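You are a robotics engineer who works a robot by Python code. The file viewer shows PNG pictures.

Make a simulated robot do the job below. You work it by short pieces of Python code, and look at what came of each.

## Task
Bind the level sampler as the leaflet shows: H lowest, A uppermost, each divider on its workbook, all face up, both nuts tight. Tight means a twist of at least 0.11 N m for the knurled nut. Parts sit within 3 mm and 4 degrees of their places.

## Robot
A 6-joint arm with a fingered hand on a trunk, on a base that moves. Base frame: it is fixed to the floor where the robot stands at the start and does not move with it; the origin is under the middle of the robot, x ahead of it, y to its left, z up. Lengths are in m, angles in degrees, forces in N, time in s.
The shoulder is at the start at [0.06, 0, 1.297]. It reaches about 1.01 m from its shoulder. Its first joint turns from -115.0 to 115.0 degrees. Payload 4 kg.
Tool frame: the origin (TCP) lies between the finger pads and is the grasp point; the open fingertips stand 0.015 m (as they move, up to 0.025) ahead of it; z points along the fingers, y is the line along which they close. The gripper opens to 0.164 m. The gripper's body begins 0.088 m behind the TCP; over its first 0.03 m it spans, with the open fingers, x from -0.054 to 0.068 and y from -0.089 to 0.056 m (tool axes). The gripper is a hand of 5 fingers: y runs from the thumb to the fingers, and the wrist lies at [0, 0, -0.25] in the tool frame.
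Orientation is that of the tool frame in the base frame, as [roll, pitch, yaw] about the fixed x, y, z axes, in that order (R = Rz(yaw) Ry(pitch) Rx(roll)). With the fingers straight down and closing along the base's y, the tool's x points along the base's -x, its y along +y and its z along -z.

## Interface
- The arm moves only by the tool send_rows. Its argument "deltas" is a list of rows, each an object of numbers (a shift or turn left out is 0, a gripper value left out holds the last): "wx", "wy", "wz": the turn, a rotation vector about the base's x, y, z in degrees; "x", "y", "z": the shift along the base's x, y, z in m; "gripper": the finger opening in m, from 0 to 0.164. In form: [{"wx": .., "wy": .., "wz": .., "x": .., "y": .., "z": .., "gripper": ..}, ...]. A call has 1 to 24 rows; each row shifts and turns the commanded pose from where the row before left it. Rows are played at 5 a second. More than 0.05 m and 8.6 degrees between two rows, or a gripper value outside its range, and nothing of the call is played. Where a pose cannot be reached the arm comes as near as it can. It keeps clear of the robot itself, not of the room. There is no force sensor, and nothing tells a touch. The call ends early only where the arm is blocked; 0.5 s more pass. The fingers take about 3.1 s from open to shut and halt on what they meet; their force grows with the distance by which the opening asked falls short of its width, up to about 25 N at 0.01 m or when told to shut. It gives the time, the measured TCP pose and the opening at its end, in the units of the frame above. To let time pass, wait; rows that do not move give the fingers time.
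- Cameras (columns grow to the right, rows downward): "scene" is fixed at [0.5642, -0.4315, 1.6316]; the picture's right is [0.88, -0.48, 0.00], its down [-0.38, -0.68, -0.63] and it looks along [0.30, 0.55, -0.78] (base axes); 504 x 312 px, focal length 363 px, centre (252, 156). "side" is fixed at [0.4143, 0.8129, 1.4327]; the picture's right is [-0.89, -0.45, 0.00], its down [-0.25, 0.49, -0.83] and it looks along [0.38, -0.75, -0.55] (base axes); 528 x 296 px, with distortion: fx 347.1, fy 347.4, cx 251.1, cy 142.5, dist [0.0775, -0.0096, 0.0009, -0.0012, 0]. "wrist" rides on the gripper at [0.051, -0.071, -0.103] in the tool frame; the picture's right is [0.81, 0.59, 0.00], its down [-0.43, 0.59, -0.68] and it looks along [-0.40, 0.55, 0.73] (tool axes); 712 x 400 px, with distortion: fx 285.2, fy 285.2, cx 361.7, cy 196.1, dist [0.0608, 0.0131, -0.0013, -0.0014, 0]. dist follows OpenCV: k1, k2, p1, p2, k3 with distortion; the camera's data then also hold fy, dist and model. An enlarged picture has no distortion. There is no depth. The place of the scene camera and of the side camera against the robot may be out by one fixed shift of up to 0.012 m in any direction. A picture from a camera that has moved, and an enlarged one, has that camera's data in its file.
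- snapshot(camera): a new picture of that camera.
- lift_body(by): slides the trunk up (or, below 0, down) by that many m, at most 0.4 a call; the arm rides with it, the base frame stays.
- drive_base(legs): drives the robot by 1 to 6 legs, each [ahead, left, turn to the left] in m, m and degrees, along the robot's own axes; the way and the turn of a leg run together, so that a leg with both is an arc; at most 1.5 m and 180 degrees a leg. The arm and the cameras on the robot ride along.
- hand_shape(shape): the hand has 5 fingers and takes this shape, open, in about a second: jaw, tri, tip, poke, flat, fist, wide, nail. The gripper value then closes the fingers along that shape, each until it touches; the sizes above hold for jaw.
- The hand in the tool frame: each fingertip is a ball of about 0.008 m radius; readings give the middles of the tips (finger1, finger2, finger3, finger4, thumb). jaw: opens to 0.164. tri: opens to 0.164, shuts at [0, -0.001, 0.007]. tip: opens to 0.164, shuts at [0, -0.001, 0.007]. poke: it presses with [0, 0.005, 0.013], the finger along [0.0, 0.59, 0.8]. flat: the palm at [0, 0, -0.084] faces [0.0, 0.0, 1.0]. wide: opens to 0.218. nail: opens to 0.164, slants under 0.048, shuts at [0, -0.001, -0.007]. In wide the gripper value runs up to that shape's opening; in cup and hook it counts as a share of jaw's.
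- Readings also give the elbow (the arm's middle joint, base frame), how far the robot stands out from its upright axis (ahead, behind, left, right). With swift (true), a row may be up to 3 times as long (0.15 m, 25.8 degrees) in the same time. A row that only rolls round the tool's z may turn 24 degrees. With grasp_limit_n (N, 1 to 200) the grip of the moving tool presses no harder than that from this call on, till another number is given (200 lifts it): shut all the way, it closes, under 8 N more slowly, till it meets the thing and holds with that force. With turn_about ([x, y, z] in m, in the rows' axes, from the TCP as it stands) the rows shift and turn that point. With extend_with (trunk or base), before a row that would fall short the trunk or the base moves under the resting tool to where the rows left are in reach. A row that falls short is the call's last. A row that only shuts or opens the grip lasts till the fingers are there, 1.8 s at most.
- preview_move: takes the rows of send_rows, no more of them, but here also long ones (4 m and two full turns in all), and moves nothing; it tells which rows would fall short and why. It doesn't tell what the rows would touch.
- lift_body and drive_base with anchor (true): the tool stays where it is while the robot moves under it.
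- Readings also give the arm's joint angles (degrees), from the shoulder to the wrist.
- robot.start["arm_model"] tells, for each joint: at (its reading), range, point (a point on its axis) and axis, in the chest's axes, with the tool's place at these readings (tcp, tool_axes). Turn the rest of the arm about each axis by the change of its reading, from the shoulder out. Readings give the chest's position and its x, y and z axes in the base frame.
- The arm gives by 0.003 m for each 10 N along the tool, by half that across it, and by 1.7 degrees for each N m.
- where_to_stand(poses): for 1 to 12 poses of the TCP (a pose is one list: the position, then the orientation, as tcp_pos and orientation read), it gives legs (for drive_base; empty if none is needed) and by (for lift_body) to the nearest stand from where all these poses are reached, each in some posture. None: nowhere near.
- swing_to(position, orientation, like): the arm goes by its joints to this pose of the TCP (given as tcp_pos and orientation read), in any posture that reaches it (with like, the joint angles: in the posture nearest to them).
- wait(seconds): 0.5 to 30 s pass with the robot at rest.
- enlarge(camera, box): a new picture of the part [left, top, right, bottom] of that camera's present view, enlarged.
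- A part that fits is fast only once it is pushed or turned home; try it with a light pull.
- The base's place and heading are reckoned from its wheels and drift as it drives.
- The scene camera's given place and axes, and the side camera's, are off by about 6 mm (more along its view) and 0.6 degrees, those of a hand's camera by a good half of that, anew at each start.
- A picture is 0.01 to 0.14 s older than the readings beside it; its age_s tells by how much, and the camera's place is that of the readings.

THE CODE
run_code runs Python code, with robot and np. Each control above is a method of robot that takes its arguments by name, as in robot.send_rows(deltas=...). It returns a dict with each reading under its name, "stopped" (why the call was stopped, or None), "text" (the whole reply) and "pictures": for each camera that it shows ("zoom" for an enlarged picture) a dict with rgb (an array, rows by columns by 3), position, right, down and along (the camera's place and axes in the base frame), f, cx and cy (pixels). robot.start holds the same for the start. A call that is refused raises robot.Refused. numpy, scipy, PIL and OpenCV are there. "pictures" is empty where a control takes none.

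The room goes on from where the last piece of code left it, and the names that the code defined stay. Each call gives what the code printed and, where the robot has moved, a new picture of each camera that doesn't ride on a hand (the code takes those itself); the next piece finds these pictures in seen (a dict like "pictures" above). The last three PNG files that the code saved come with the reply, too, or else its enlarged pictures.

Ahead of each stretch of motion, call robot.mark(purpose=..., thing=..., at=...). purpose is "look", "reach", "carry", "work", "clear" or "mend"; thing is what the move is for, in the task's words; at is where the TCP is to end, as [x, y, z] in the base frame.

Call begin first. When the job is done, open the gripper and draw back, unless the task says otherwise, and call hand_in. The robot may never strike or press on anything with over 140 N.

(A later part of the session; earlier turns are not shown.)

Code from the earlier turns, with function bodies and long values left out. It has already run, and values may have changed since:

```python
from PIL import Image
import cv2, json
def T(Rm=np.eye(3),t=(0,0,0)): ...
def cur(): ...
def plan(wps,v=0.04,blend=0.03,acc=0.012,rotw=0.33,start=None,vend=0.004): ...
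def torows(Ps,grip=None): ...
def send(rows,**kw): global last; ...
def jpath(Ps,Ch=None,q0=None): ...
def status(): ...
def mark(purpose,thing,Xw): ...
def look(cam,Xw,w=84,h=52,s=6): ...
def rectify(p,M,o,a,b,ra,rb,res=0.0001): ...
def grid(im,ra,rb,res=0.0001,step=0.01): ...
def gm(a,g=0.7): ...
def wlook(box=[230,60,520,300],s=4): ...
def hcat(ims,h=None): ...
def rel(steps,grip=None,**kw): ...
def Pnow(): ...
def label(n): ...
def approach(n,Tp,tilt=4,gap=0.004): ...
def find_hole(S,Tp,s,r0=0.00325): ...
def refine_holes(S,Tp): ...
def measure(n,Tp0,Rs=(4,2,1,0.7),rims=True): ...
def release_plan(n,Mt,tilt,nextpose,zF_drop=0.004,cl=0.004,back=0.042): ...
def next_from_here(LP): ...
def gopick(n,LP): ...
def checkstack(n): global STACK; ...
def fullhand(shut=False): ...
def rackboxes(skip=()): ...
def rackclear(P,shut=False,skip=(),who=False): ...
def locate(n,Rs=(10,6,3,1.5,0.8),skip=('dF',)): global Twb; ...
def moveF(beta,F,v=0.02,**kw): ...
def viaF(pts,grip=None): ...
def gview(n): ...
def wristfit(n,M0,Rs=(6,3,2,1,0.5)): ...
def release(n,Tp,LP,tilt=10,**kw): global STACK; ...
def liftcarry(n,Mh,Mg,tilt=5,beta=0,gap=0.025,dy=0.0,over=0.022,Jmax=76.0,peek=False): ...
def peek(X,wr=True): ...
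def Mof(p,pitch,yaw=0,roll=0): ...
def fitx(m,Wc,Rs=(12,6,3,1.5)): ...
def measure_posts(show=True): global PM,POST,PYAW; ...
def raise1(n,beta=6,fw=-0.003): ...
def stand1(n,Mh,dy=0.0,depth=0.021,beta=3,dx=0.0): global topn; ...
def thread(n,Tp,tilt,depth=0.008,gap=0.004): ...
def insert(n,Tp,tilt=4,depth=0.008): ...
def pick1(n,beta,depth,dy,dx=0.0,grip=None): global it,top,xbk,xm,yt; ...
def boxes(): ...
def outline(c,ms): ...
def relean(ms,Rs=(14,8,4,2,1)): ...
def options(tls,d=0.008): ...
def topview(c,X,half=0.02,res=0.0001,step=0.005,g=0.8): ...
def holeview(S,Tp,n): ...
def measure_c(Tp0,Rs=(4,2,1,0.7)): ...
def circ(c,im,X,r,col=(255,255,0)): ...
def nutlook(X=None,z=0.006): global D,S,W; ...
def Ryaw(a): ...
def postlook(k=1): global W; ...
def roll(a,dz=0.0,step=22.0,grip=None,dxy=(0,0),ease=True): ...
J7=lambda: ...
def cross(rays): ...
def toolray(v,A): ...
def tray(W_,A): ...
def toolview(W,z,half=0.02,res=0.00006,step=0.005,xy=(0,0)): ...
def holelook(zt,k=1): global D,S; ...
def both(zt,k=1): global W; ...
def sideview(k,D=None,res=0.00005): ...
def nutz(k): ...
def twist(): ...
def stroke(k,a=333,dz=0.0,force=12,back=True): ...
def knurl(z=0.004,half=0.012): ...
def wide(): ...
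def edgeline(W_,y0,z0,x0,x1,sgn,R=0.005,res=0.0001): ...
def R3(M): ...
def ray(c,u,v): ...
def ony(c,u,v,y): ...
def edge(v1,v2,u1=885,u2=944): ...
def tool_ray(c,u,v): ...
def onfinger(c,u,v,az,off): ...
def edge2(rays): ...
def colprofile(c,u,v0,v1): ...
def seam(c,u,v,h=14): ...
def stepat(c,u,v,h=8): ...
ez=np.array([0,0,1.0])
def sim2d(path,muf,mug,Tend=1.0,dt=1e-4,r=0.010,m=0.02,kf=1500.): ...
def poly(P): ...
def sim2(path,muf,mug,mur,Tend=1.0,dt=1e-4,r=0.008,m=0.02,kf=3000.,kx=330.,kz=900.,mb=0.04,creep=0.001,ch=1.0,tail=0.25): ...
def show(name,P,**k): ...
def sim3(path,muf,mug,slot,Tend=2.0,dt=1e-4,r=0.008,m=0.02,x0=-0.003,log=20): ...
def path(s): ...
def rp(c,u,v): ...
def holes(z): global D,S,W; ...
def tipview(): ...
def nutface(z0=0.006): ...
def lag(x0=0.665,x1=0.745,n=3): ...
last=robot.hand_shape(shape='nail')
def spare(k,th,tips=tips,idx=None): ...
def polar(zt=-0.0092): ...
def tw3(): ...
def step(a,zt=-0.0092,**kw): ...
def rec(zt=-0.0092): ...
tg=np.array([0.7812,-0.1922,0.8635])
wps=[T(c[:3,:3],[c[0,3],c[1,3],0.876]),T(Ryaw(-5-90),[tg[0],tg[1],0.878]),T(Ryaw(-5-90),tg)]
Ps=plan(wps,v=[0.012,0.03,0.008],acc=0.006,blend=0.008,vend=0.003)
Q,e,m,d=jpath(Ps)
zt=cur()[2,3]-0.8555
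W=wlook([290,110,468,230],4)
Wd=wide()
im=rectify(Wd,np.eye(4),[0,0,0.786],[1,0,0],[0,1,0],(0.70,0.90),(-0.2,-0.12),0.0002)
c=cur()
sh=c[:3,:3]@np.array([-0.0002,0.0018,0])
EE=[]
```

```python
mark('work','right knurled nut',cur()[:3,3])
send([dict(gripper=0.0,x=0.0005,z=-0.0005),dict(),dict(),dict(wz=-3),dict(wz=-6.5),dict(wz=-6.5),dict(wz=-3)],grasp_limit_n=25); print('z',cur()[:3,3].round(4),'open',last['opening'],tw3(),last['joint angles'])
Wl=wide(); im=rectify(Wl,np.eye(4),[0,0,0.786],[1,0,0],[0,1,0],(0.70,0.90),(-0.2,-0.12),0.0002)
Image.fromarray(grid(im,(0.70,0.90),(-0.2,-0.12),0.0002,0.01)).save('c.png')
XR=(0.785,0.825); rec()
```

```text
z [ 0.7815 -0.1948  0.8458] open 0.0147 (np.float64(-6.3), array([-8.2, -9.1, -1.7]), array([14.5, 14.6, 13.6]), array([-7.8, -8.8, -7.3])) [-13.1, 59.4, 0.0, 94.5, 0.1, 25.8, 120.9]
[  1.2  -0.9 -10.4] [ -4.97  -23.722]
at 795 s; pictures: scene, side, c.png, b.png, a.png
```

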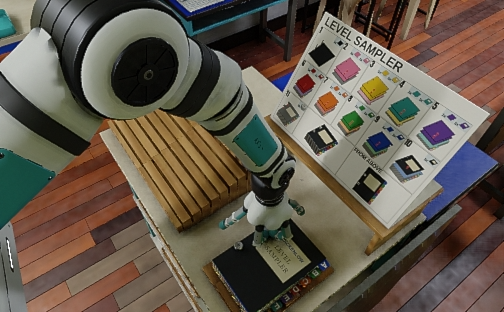

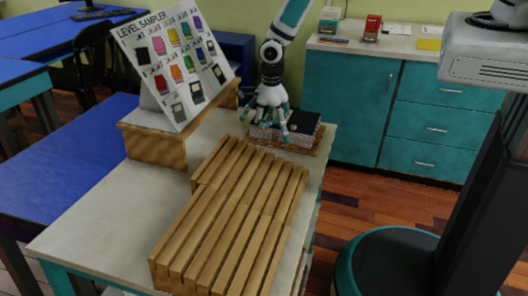

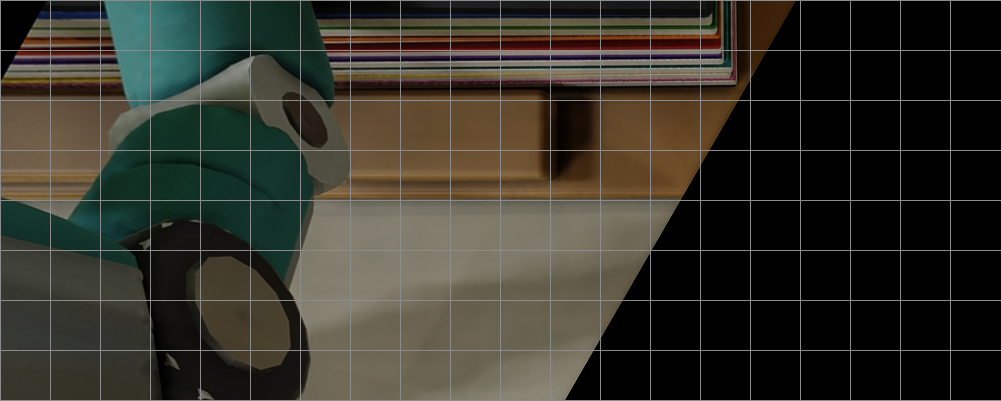

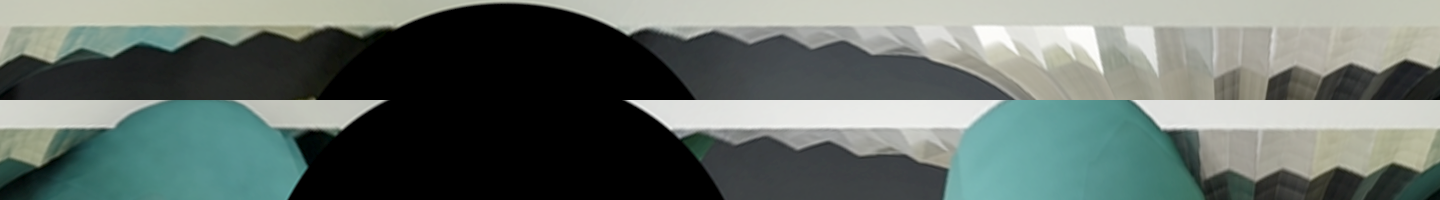

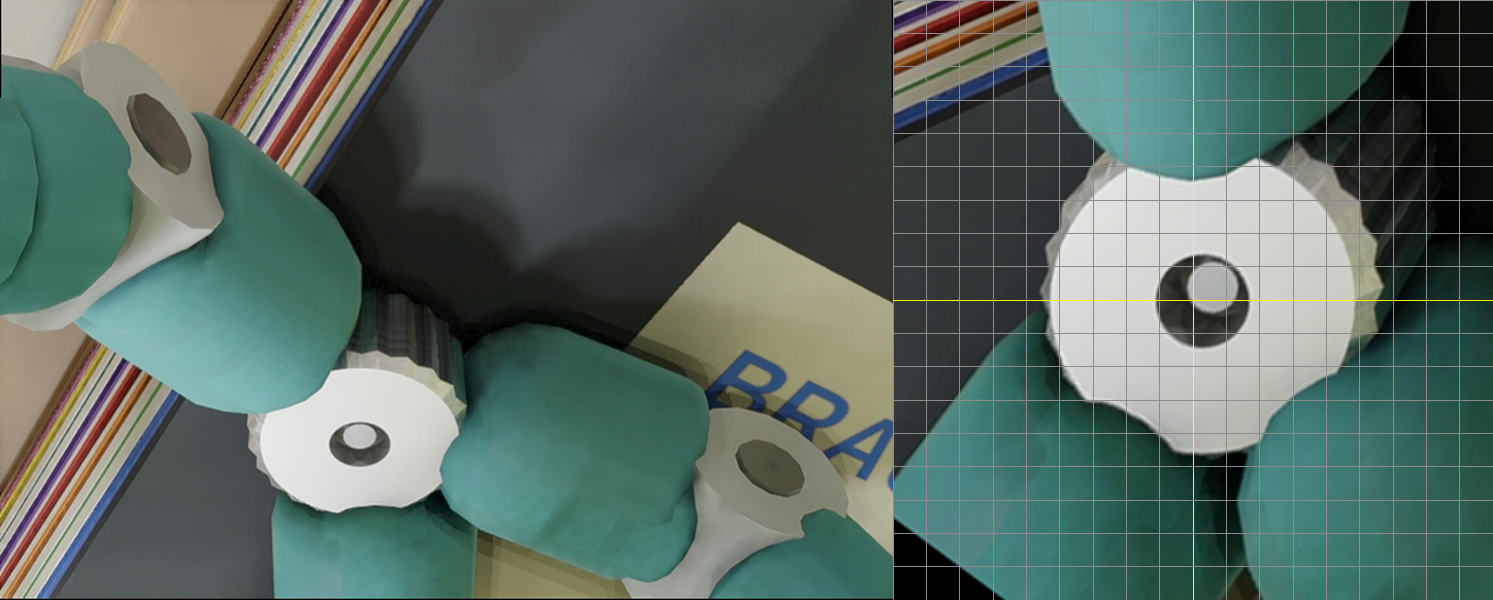

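```python
XR=(0.772,0.826); e1=lag(*XR); Jl=np.array(last['joint angles'])
send([dict(gripper=0.031)]); print('z',cur()[:3,3].round(4),'open',last['opening'],tw3()); rec()
print(e1,Jl,np.array(last['joint angles']))
print('spring-back',e1[0]-EE[-1],'deg ->',(e1[0]-EE[-1])/1.7,'N m')
```

```text
z [ 0.7815 -0.1956  0.8467] open 0.0314 (np.float64(-0.5), array([-2. , -0.1,  0.7]), array([23.9, 22.7, 24. ]), array([-7.5, -7.8, -6.9]))
[ 1.1 -1.5 -9.5] [ -4.97  -23.722 -23.65 ]
(np.float64(-23.678), np.float64(-24.037), np.float64(0.36), np.float64(-47.715), [np.float64(-23.677), np.float64(-23.679), np.float64(-23.677)], 540) [-13.1  59.4   0.   94.5   0.1  25.8 120.9] [-13.1  59.3   0.   94.5   0.1  25.9 120.8]
spring-back -0.028000000000002245 deg -> -0.016470588235295437 N m
at 797 s; pictures: scene, side, b.png, a.png
```

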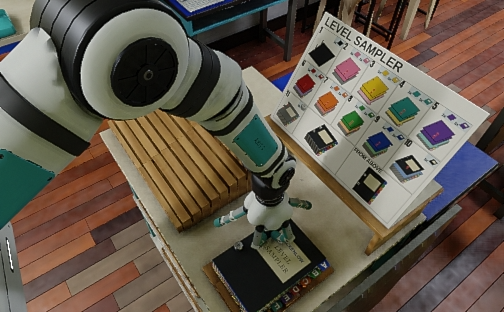

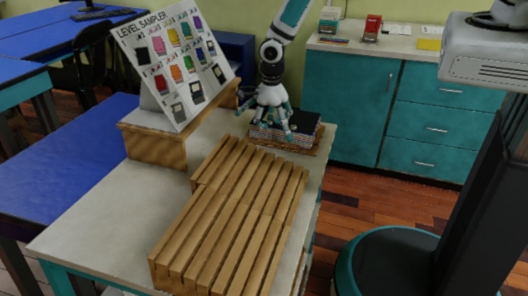

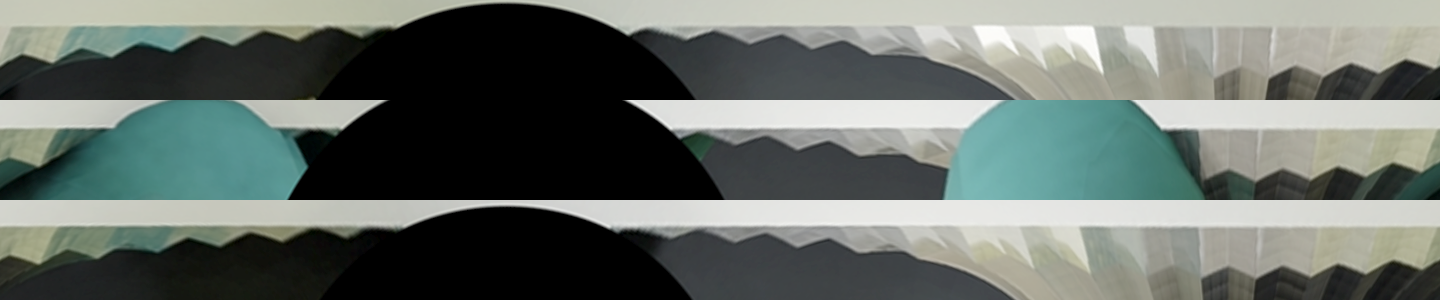

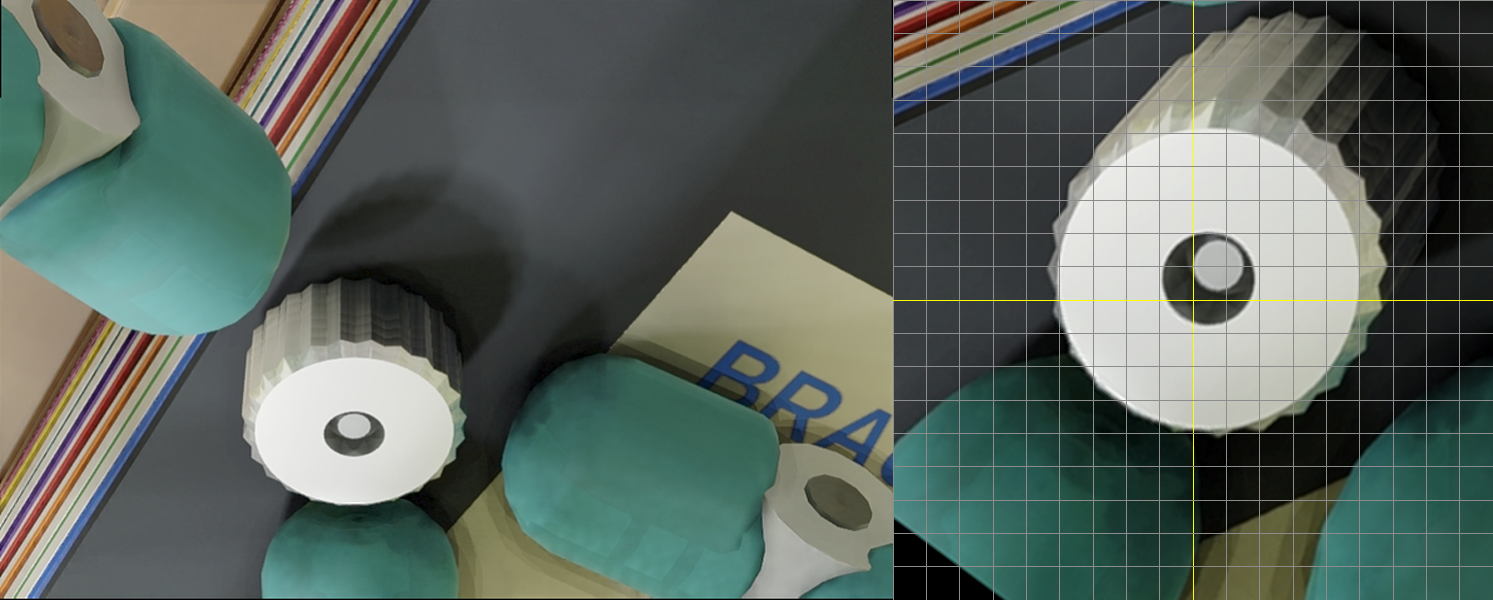

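```python
c=cur(); nc=c[:3,3]+c[:3,:3]@np.array([1.1-0.5,-1.4+0.6,0])/1000; print(nc)
mark('mend','right knurled nut',[nc[0],nc[1],0.8625])
Ps=plan([T(c[:3,:3],[c[0,3],c[1,3],0.865]),T(Ryaw(-8-90),[nc[0],nc[1],0.888])],v=[0.012,0.025],acc=0.006,blend=0.008,vend=0.003); print(len(Ps))
send(torows(Ps))
last=robot.hand_shape(shape='jaw')
send([dict(gripper=0.028)],grasp_limit_n=12)
dz=0.869-cur()[2,3]; rel([dz*0.25*ez,dz*0.45*ez,dz*0.3*ez]); status(); print(twist())
zt=cur()[2,3]-0.8555; WH=wlook([290,110,468,230],4); print(zt,nutface(zt)[:2])
Image.fromarray(hcat([gm(WH['rgb'],0.6),toolview(WH,zt,0.018,0.00006,0.002)],600)).save('a.png')
```

```text
[ 0.7824 -0.1951  0.8467]
9
t 803.7 tcp(w) [ 0.7831 -0.1932  0.8681] open 0.0272 J [-13.2, 56.5, 0.0, 95.6, -0.4, 27.6, 105.8] chest z 1.2966 stopped None
(np.float64(-0.2), np.float64(22.0), array([0.1, 0.4, 6.7]))
0.012599999999999945 (array([-0.72,  0.13, 12.47]), np.float64(5.55))
at 804 s; pictures: scene, side, a.png
```

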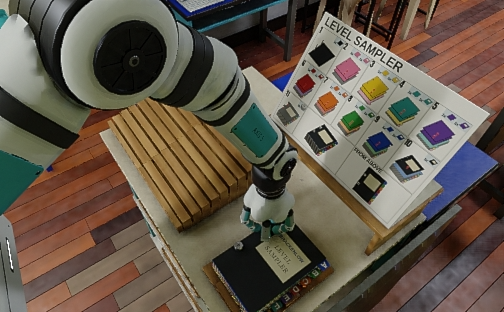

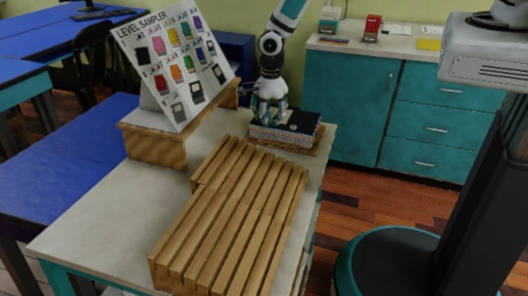

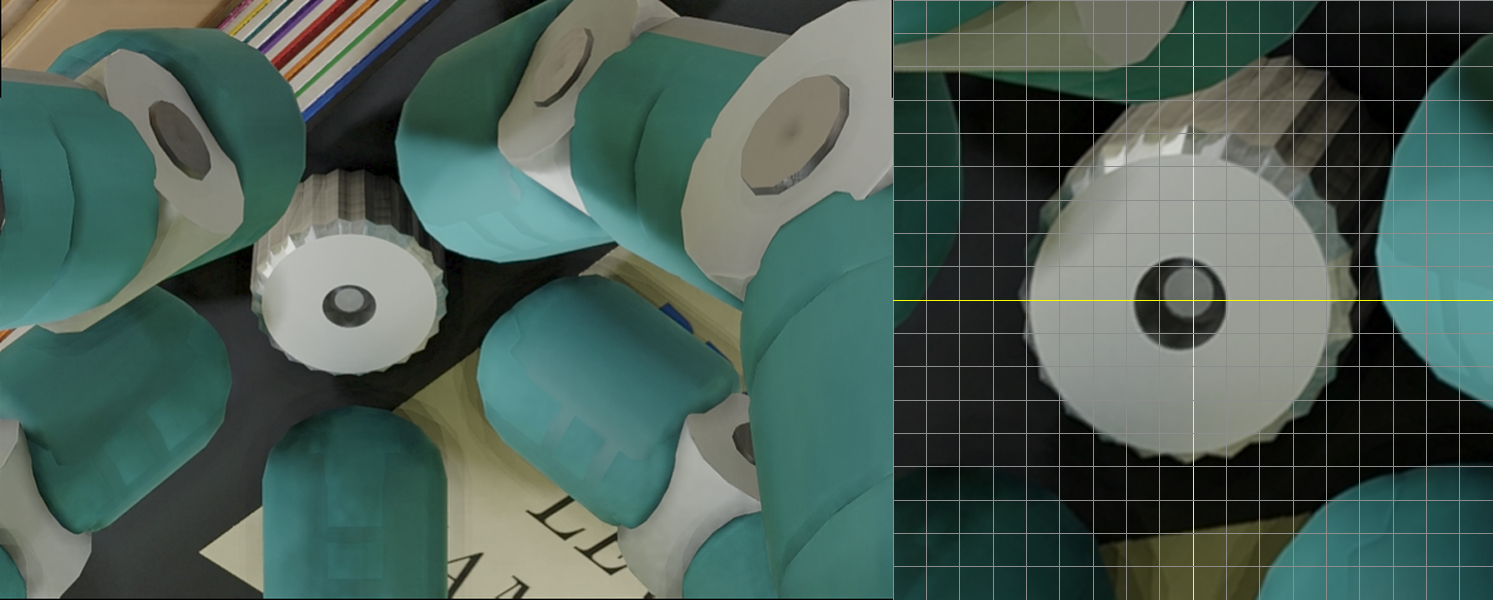

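```python
c=cur(); sh=c[:3,:3]@np.array([-0.0012,0.0004,0]); sh[2]=0
rel([0.6*sh-0.002*ez,0.4*sh-0.0027*ez,-0.0011*ez]); status(); print(twist())
WL=wlook([290,110,468,230],4); print(nutface(0.0065)[:2])
def edges(W):
    g=cv2.cvtColor(W['rgb'],cv2.COLOR_RGB2GRAY); return cv2.Canny(cv2.GaussianBlur(gm(W['rgb'],0.6),(0,0),1.0),15,40)
ov=np.dstack([edges(WH),edges(WL),edges(WL)])
Image.fromarray(hcat([gm(WL['rgb'],0.6),ov],600)).save('a.png')
Wd=wide(); im=rectify(Wd,np.eye(4),[0,0,0.786],[1,0,0],[0,1,0],(0.70,0.90),(-0.2,-0.12),0.0002)
Image.fromarray(grid(im,(0.70,0.90),(-0.2,-0.12),0.0002,0.01)).save('b.png')
```

```text
t 804.7 tcp(w) [ 0.7817 -0.1942  0.8627] open 0.0272 J [-13.3, 57.0, 0.0, 95.7, -0.4, 27.0, 105.8] chest z 1.2966 stopped None
(np.float64(-0.2), np.float64(22.0), array([0.1, 0.4, 6.7]))
(array([ 1.09, -0.29,  7.24]), np.float64(5.56))
at 805 s; pictures: scene, side, a.png, b.png
```

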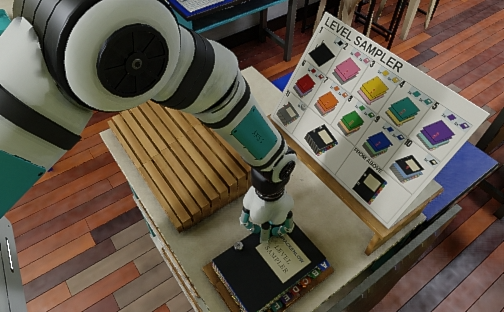

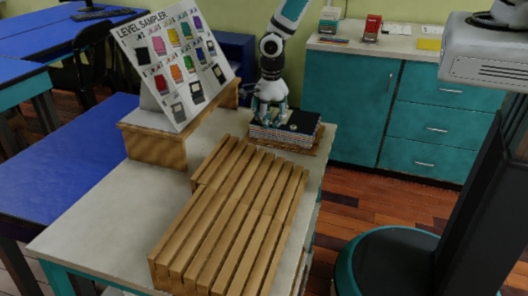

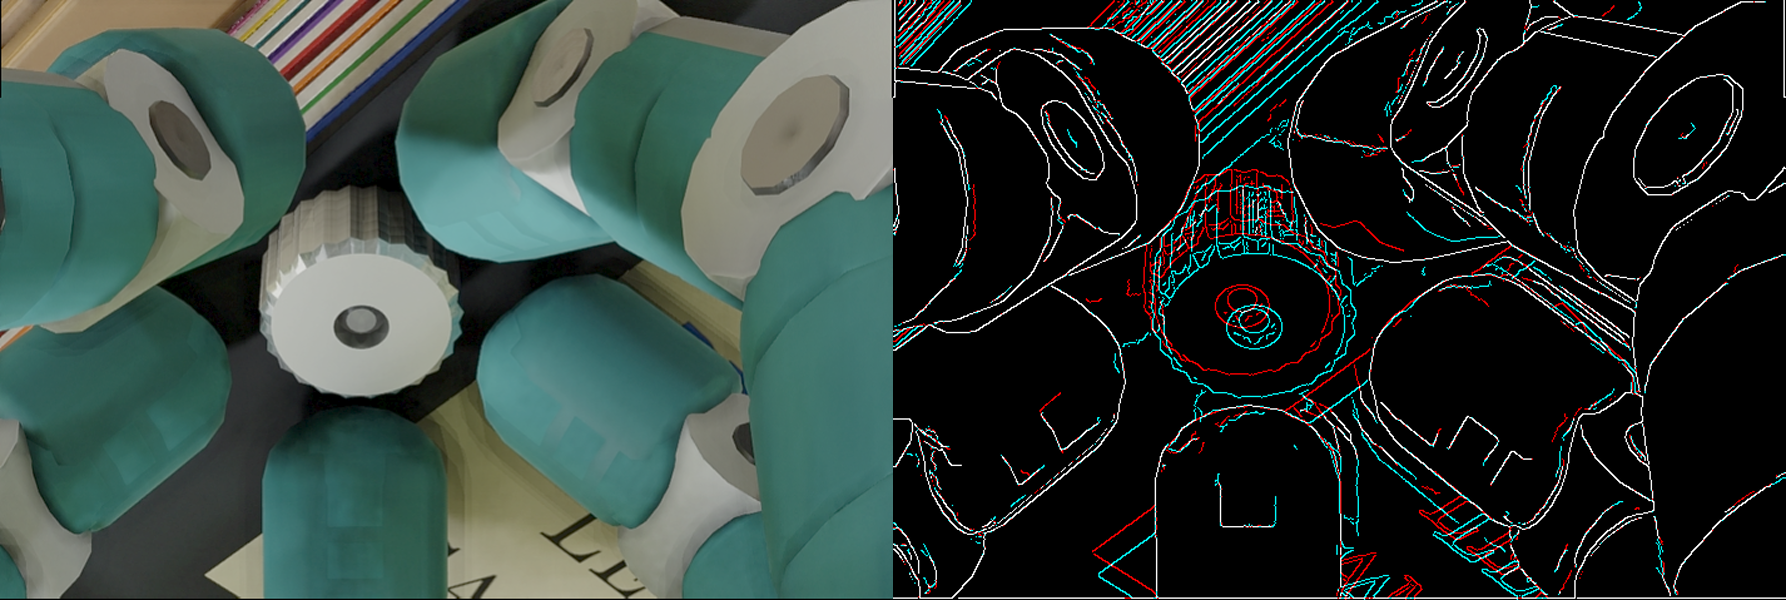

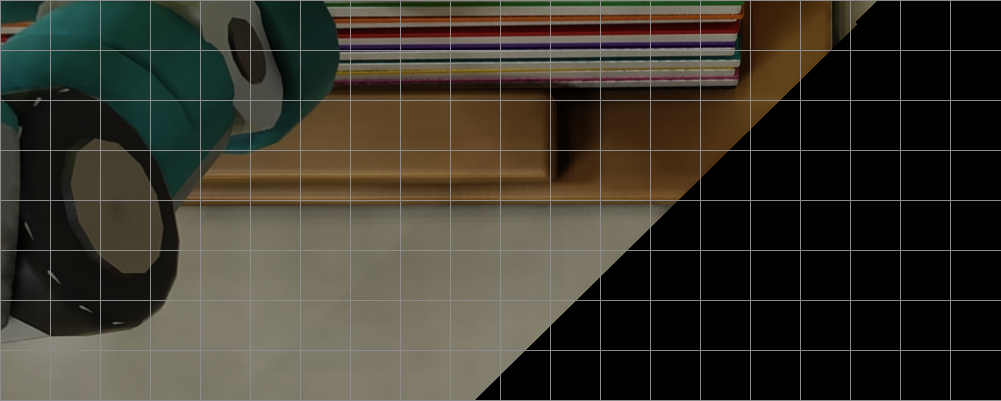

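```python
XR=(0.775,0.825); PL=[]; EE=[]; rec(0.007); print('J',last['joint angles'])
mark('work','right knurled nut',cur()[:3,3])
send([dict(gripper=0.0),dict(),dict(wz=-3),dict(wz=-5),dict(wz=-3)],grasp_limit_n=12); status(); print(twist()); print(np.array(last['fingertips']))
rec(0.007)
```

```text
[ 1.1 -0.3  7.2] [-8.12]
J [-13.3, 57.0, 0.0, 95.7, -0.4, 27.0, 105.8]
t 806.6 tcp(w) [ 0.7816 -0.1944  0.8623] open 0.0144 J [-13.2, 57.0, 0.0, 95.8, 0.0, 26.8, 116.2] chest z 1.2966 stopped None
(np.float64(-3.2), np.float64(15.0), array([0.3, 0.2, 6.1]))
[[ 0.0141 -0.0061  0.0053]
 [ 0.0099  0.0117  0.0065]
 [-0.0086  0.0135  0.006 ]
 [-0.0135 -0.0041  0.006 ]
 [-0.0004 -0.0142  0.0067]]
[ 1.4 -0.7  6.5] [ -8.12  -18.964]
at 807 s; pictures: scene, side, b.png, a.png
```

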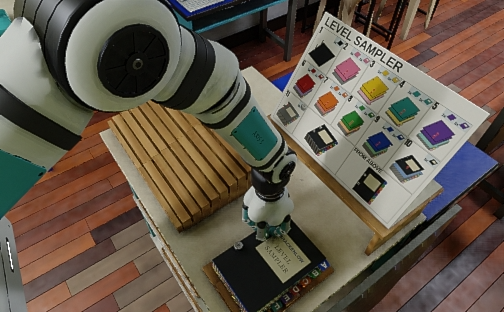

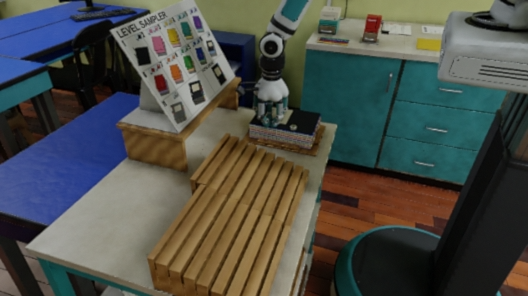

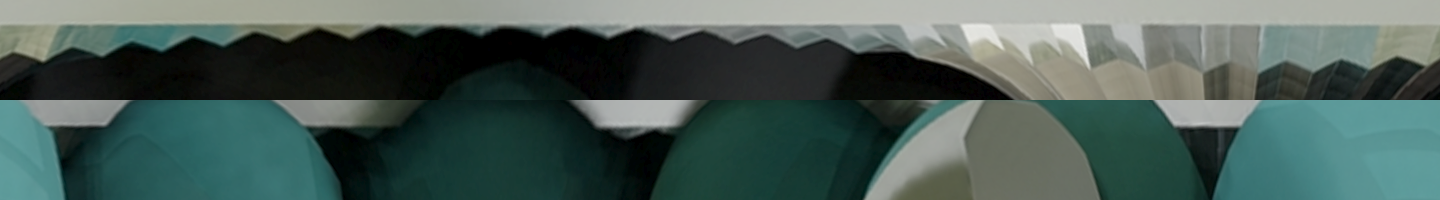

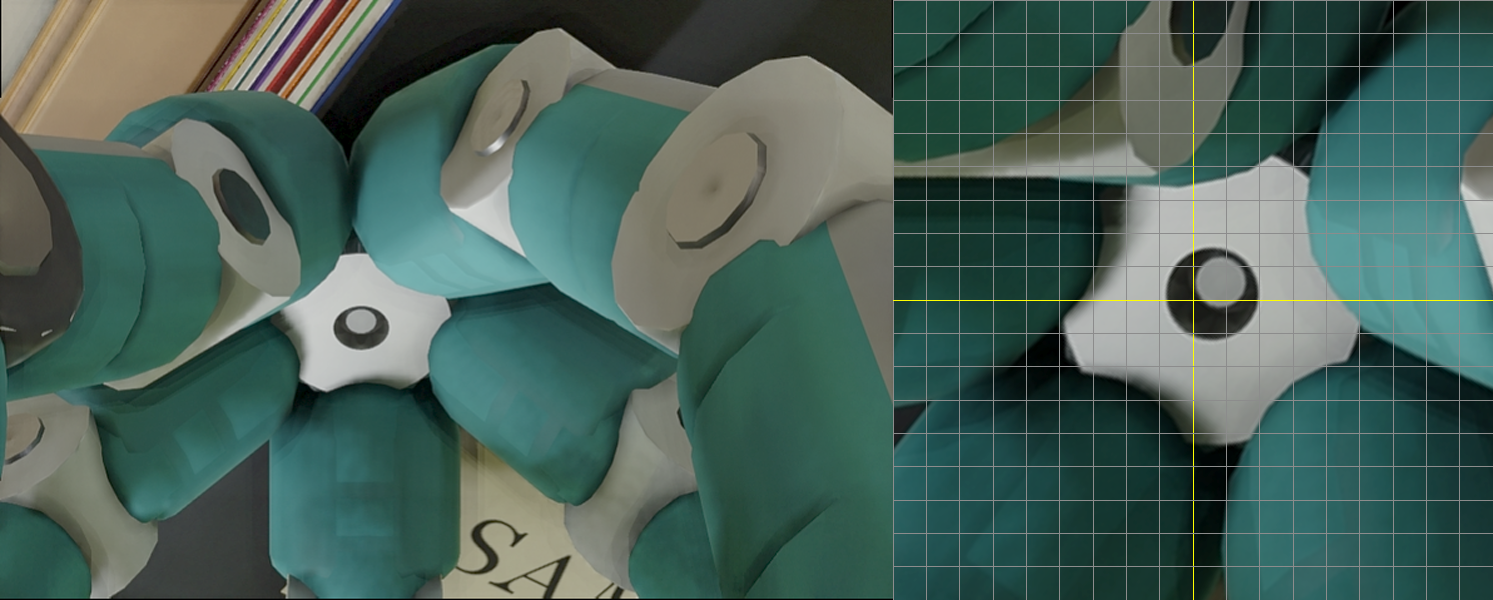

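```python
send([dict(wz=-8),dict(wz=-15),dict(wz=-10)]); status(); print(twist()); print(np.array(last['fingertips']))
Wl=wide(); im=rectify(Wl,np.eye(4),[0,0,0.786],[1,0,0],[0,1,0],(0.70,0.90),(-0.2,-0.12),0.0002)
Image.fromarray(grid(im,(0.70,0.90),(-0.2,-0.12),0.0002,0.01)).save('c.png')
XR=(0.79,0.825)
try: rec(0.007)
except Exception as e: print(e)
```

```text
t 807.7 tcp(w) [ 0.782  -0.1955  0.8619] open 0.0143 J [-13.1, 57.2, 0.0, 95.4, -0.2, 27.4, 148.9] chest z 1.2957 stopped None
(np.float64(-15.1), np.float64(14.6), array([ 0.5, -0.2,  6.2]))
[[ 0.0111 -0.0089  0.0061]
 [ 0.0116  0.0083  0.006 ]
 [-0.0048  0.0142  0.0067]
 [-0.0152 -0.0002  0.0057]
 [-0.0004 -0.0142  0.0067]]
[ 0.1 -0.5  6.8] [ -8.12  -18.964 -51.491]
at 808 s; pictures: scene, side, c.png, b.png, a.png
```

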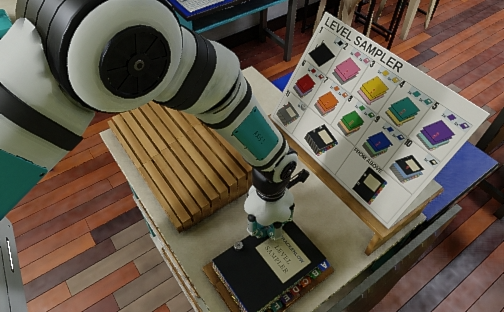

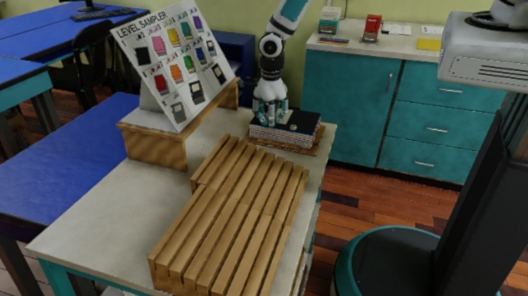

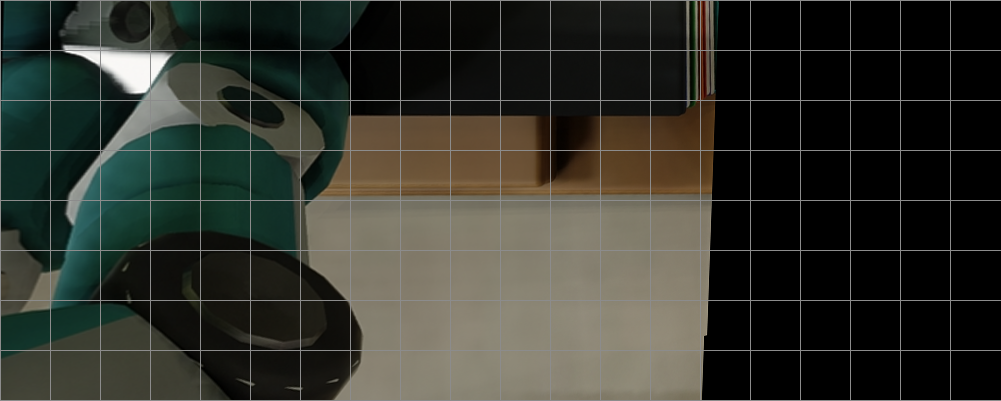

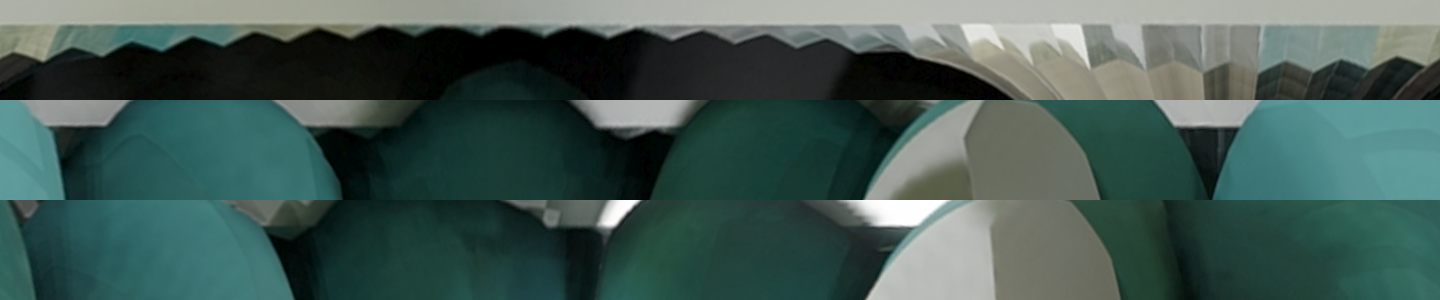

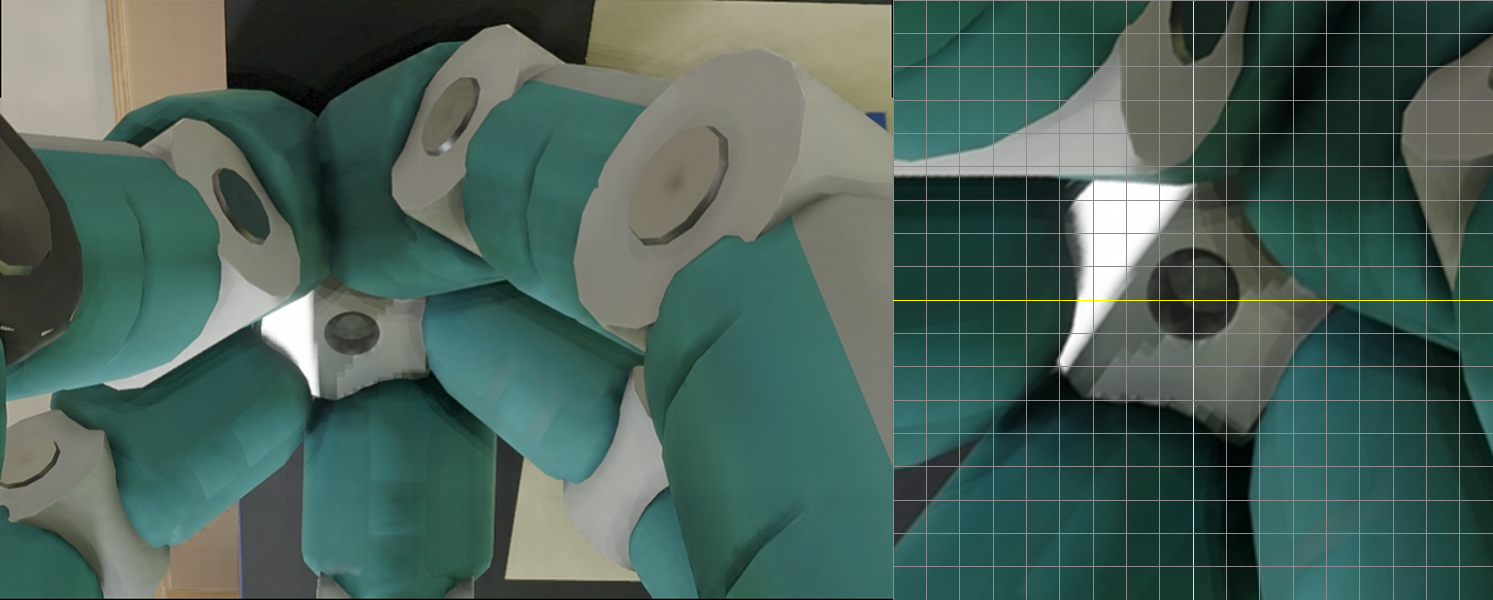

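```python
XR=(0.777,0.835); e1=lag(*XR); Jl=np.array(last['joint angles'])
mark('clear','right knurled nut',cur()[:3,3])
send([dict(gripper=0.030)]); status(); print(twist()); rec(0.007)
print(e1,Jl,np.array(last['joint angles']))
print('spring-back',e1[0]-EE[-1],'deg ->',(e1[0]-EE[-1])/1.7,'N m')
```

```text
t 809.2 tcp(w) [ 0.7817 -0.1947  0.8642] open 0.0311 J [-13.1, 57.2, 0.0, 95.5, -0.3, 27.4, 149.5] chest z 1.2957 stopped None
(np.float64(-0.4), np.float64(23.3), array([ 0.1, -0.3,  6.9]))
[ 0.6 -1.7  6.8] [ -8.12  -18.964 -51.491 -51.935]
(np.float64(-51.516), np.float64(-51.737), np.float64(0.222), np.float64(76.747), [np.float64(-51.513), np.float64(-51.517), np.float64(-51.517)], 580) [-13.1  57.2   0.   95.4  -0.2  27.4 148.9] [-13.1  57.2   0.   95.5  -0.3  27.4 149.5]
spring-back 0.41900000000000404 deg -> 0.2464705882352965 N m
at 809 s; pictures: scene, side, b.png, a.png
```

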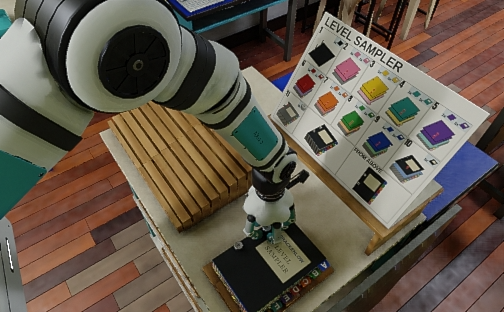

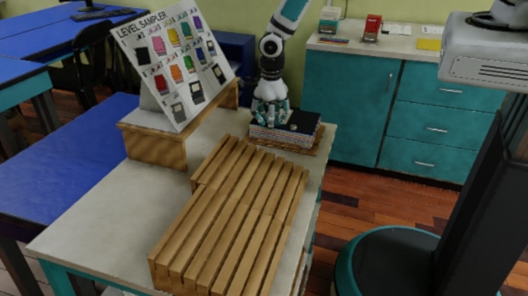

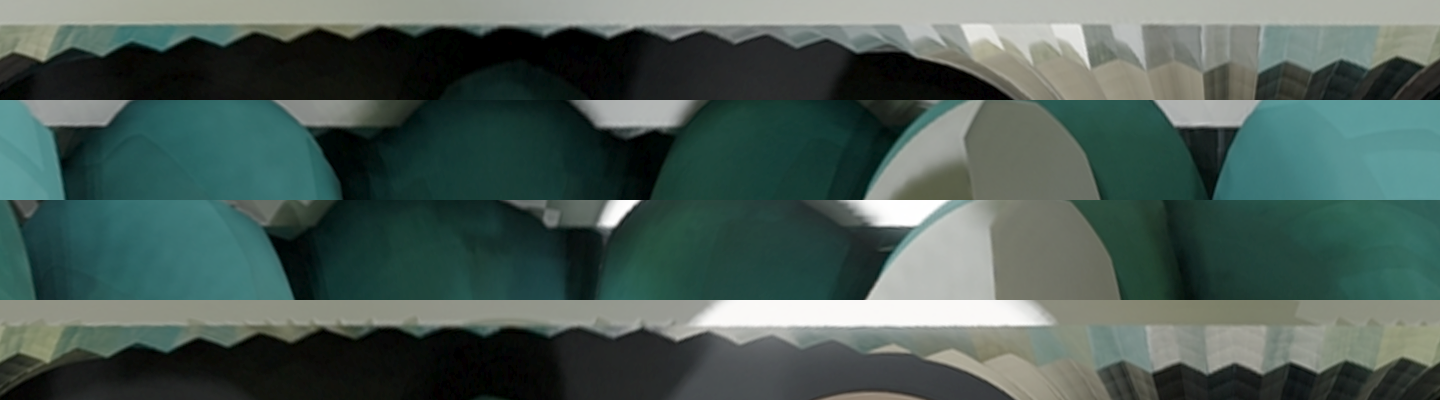

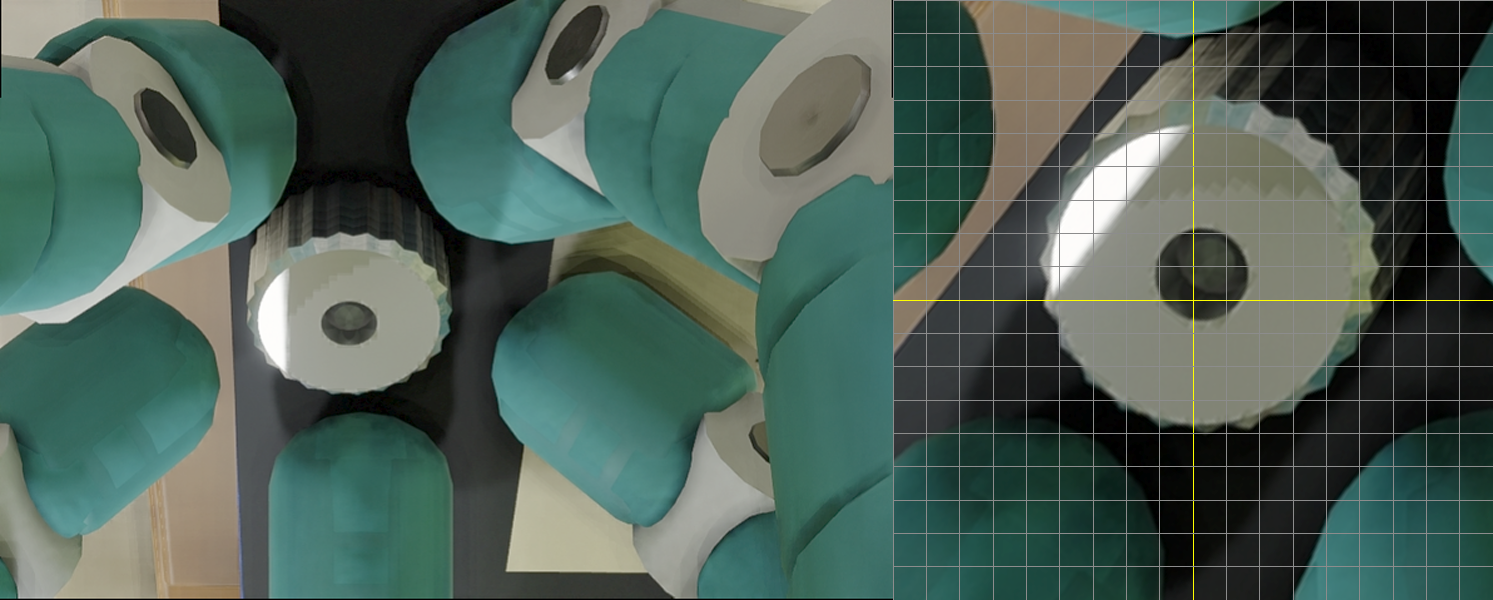

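```python
c=cur(); tg=np.array([0.64,-0.17,1.04])
mark('clear','level sampler',tg)
Ps=plan([T(c[:3,:3],[c[0,3],c[1,3],0.925]),T(Ryaw(-10-90),tg)],v=[0.02,0.04],acc=0.008,blend=0.03,vend=0.004); print(len(Ps))
Q,e,m,d=jpath(Ps); print(Q[-1].round(1),e,m,d); print([round(p[2,3],3) for p in Ps])
assert e<1e-3 and m>3
send(torows(Ps,{3:0.164})); status()
Xc=np.array([0.742,-0.27,0.83])
S=look('scene',Xc,150,125); D=look('side',Xc,105,70)
Image.fromarray(hcat([gm(S['rgb'],0.8),gm(D['rgb'],0.8)],700)).save('a.png')
Lf=robot.enlarge(camera='scene',box=[262,5,495,235])['pictures']['zoom']; Image.fromarray(Lf['rgb']).save('b.png')
```

```text
14
[-19.1  20.1 128.2   0.   31.7 113. ] 1.8747597925045056e-06 18.833271965958318 5.878310453731814
[np.float64(0.864), np.float64(0.872), np.float64(0.887), np.float64(0.906), np.float64(0.922), np.float64(0.936), np.float64(0.951), np.float64(0.969), np.float64(0.987), np.float64(1.004), np.float64(1.019), np.float64(1.029), np.float64(1.036), np.float64(1.04)]
t 812.3 tcp(w) [ 0.64   -0.1695  1.0393] open 0.1642 J [-18.7, 20.1, 0.0, 128.5, 0.5, 30.9, 112.1] chest z 1.2967 stopped None
at 812 s; pictures: scene, side, a.png, b.png
```

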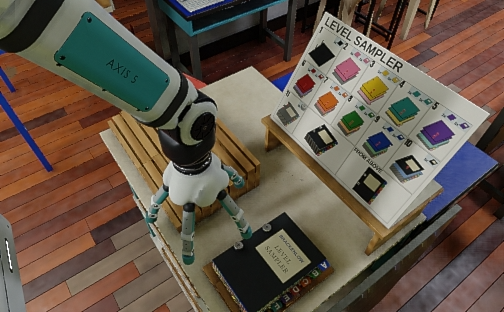

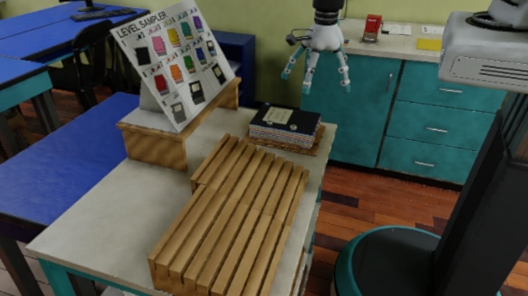

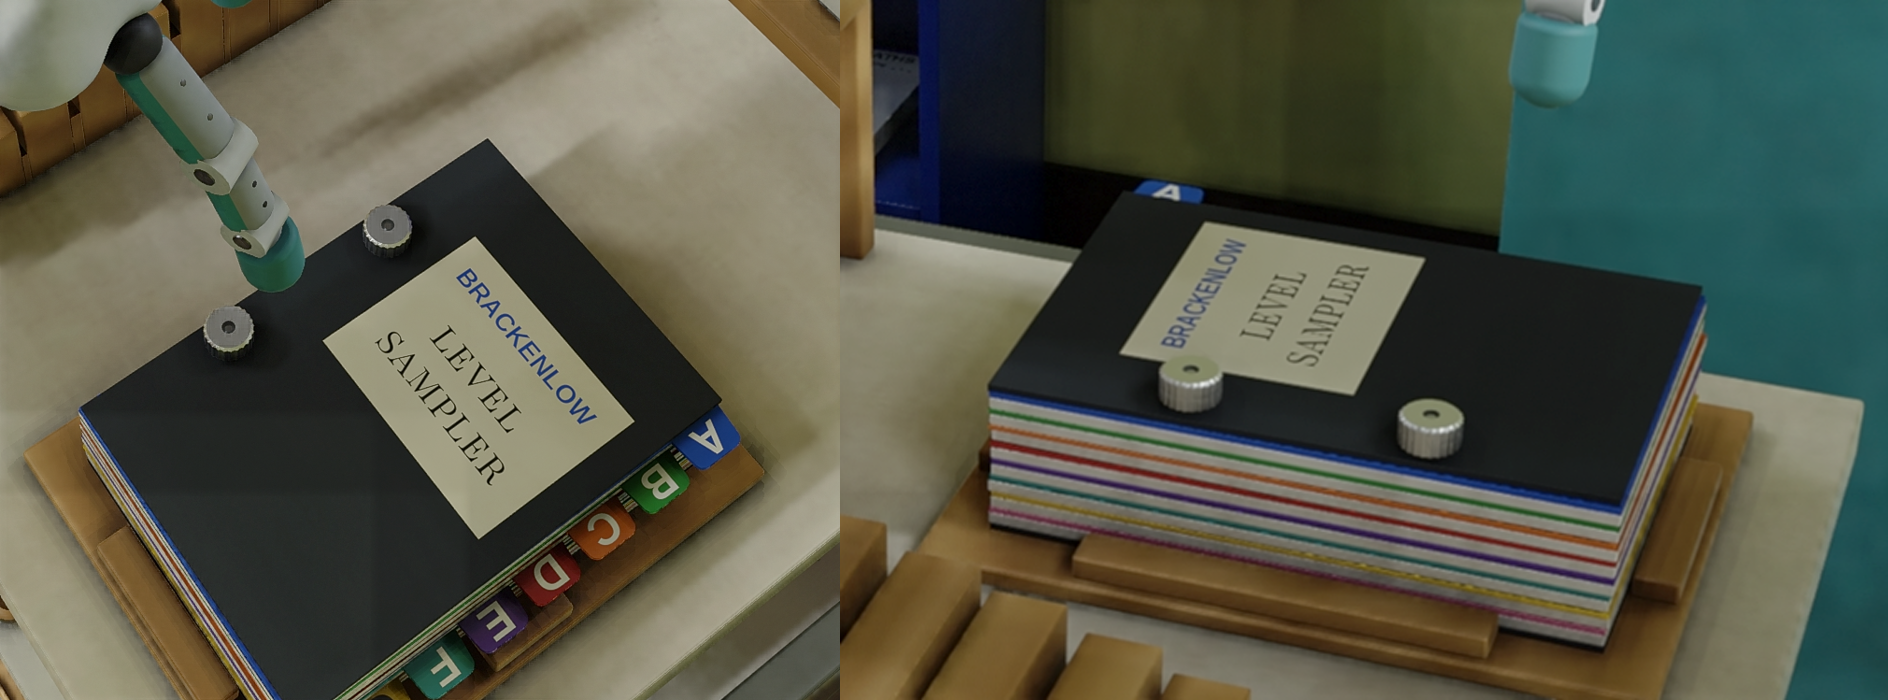

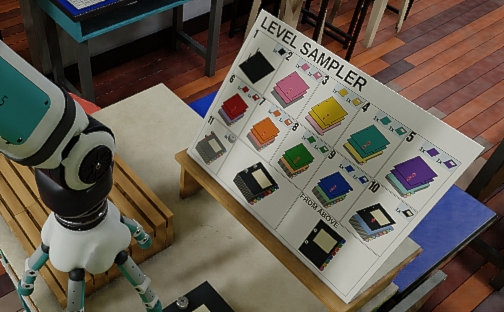

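```python
try:
    checkstack('cov')
except Exception as e: print('checkstack',e)
print('nut tops',nutz(0)[:3],nutz(1)[:3])
Wf=robot.snapshot(camera='wrist')['pictures']['wrist']; Image.fromarray(hcat([gm(Wf['rgb'],0.8)],800)).save('a.png')
A=look('side',np.array([0.83,-0.185,0.815]),60,45); B=look('side',np.array([0.655,-0.2,0.815]),60,45); C=look('scene',np.array([0.655,-0.2,0.815]),60,45)
Image.fromarray(hcat([gm(x['rgb'],0.7) for x in (A,B,C)],480)).save('b.png')
```

```text
tip 0.71 [1.75 0.65 0.  ]; tip 0.52 [ 0.05 -1.85  0.  ]; POSTS NOT FOUND
[ 0.7419 -0.1948  0.8554] -0.03 0.0785
fit [(216, 0.27), (215, 0.17)] []
top of cov at 0.844 expected 0.8432
checkstack holes() takes 1 positional argument but 2 were given
nut tops (np.float64(0.8557), np.float64(-2.6), 0.85) (np.float64(0.85655), np.float64(-2.2), 0.72)
at 812 s; pictures: a.png
```

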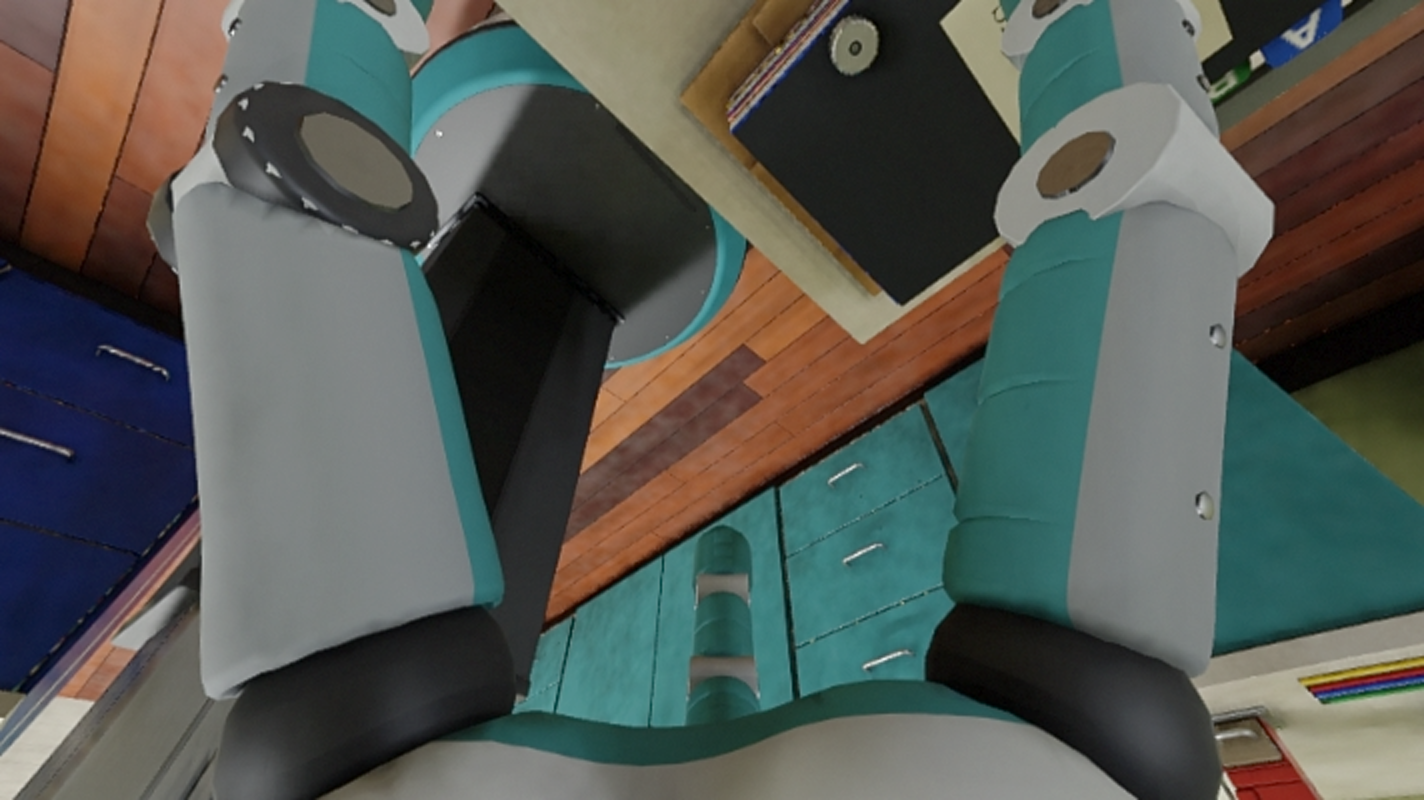

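```python
D=look('side',np.array([0.742,-0.176,0.815]),100,55)
ra=(0.64,0.845); rb=(-0.86,-0.78)
im=rectify(D,np.eye(4),[0,-0.1755,0],[1,0,0],[0,0,-1],ra,rb,0.00012)
Image.fromarray(grid(gm(im,0.7),ra,rb,0.00012,0.01)).save('a.png')
Image.fromarray(hcat([gm(x['rgb'],0.7) for x in (A,B,C)],400)).save('b.png')
S=robot.enlarge(camera='scene',box=[200,205,345,312])['pictures']['zoom']; Image.fromarray(hcat([gm(S['rgb'],0.8)],620)).save('c.png')
```

```text
at 812 s; pictures: a.png, c.png
```

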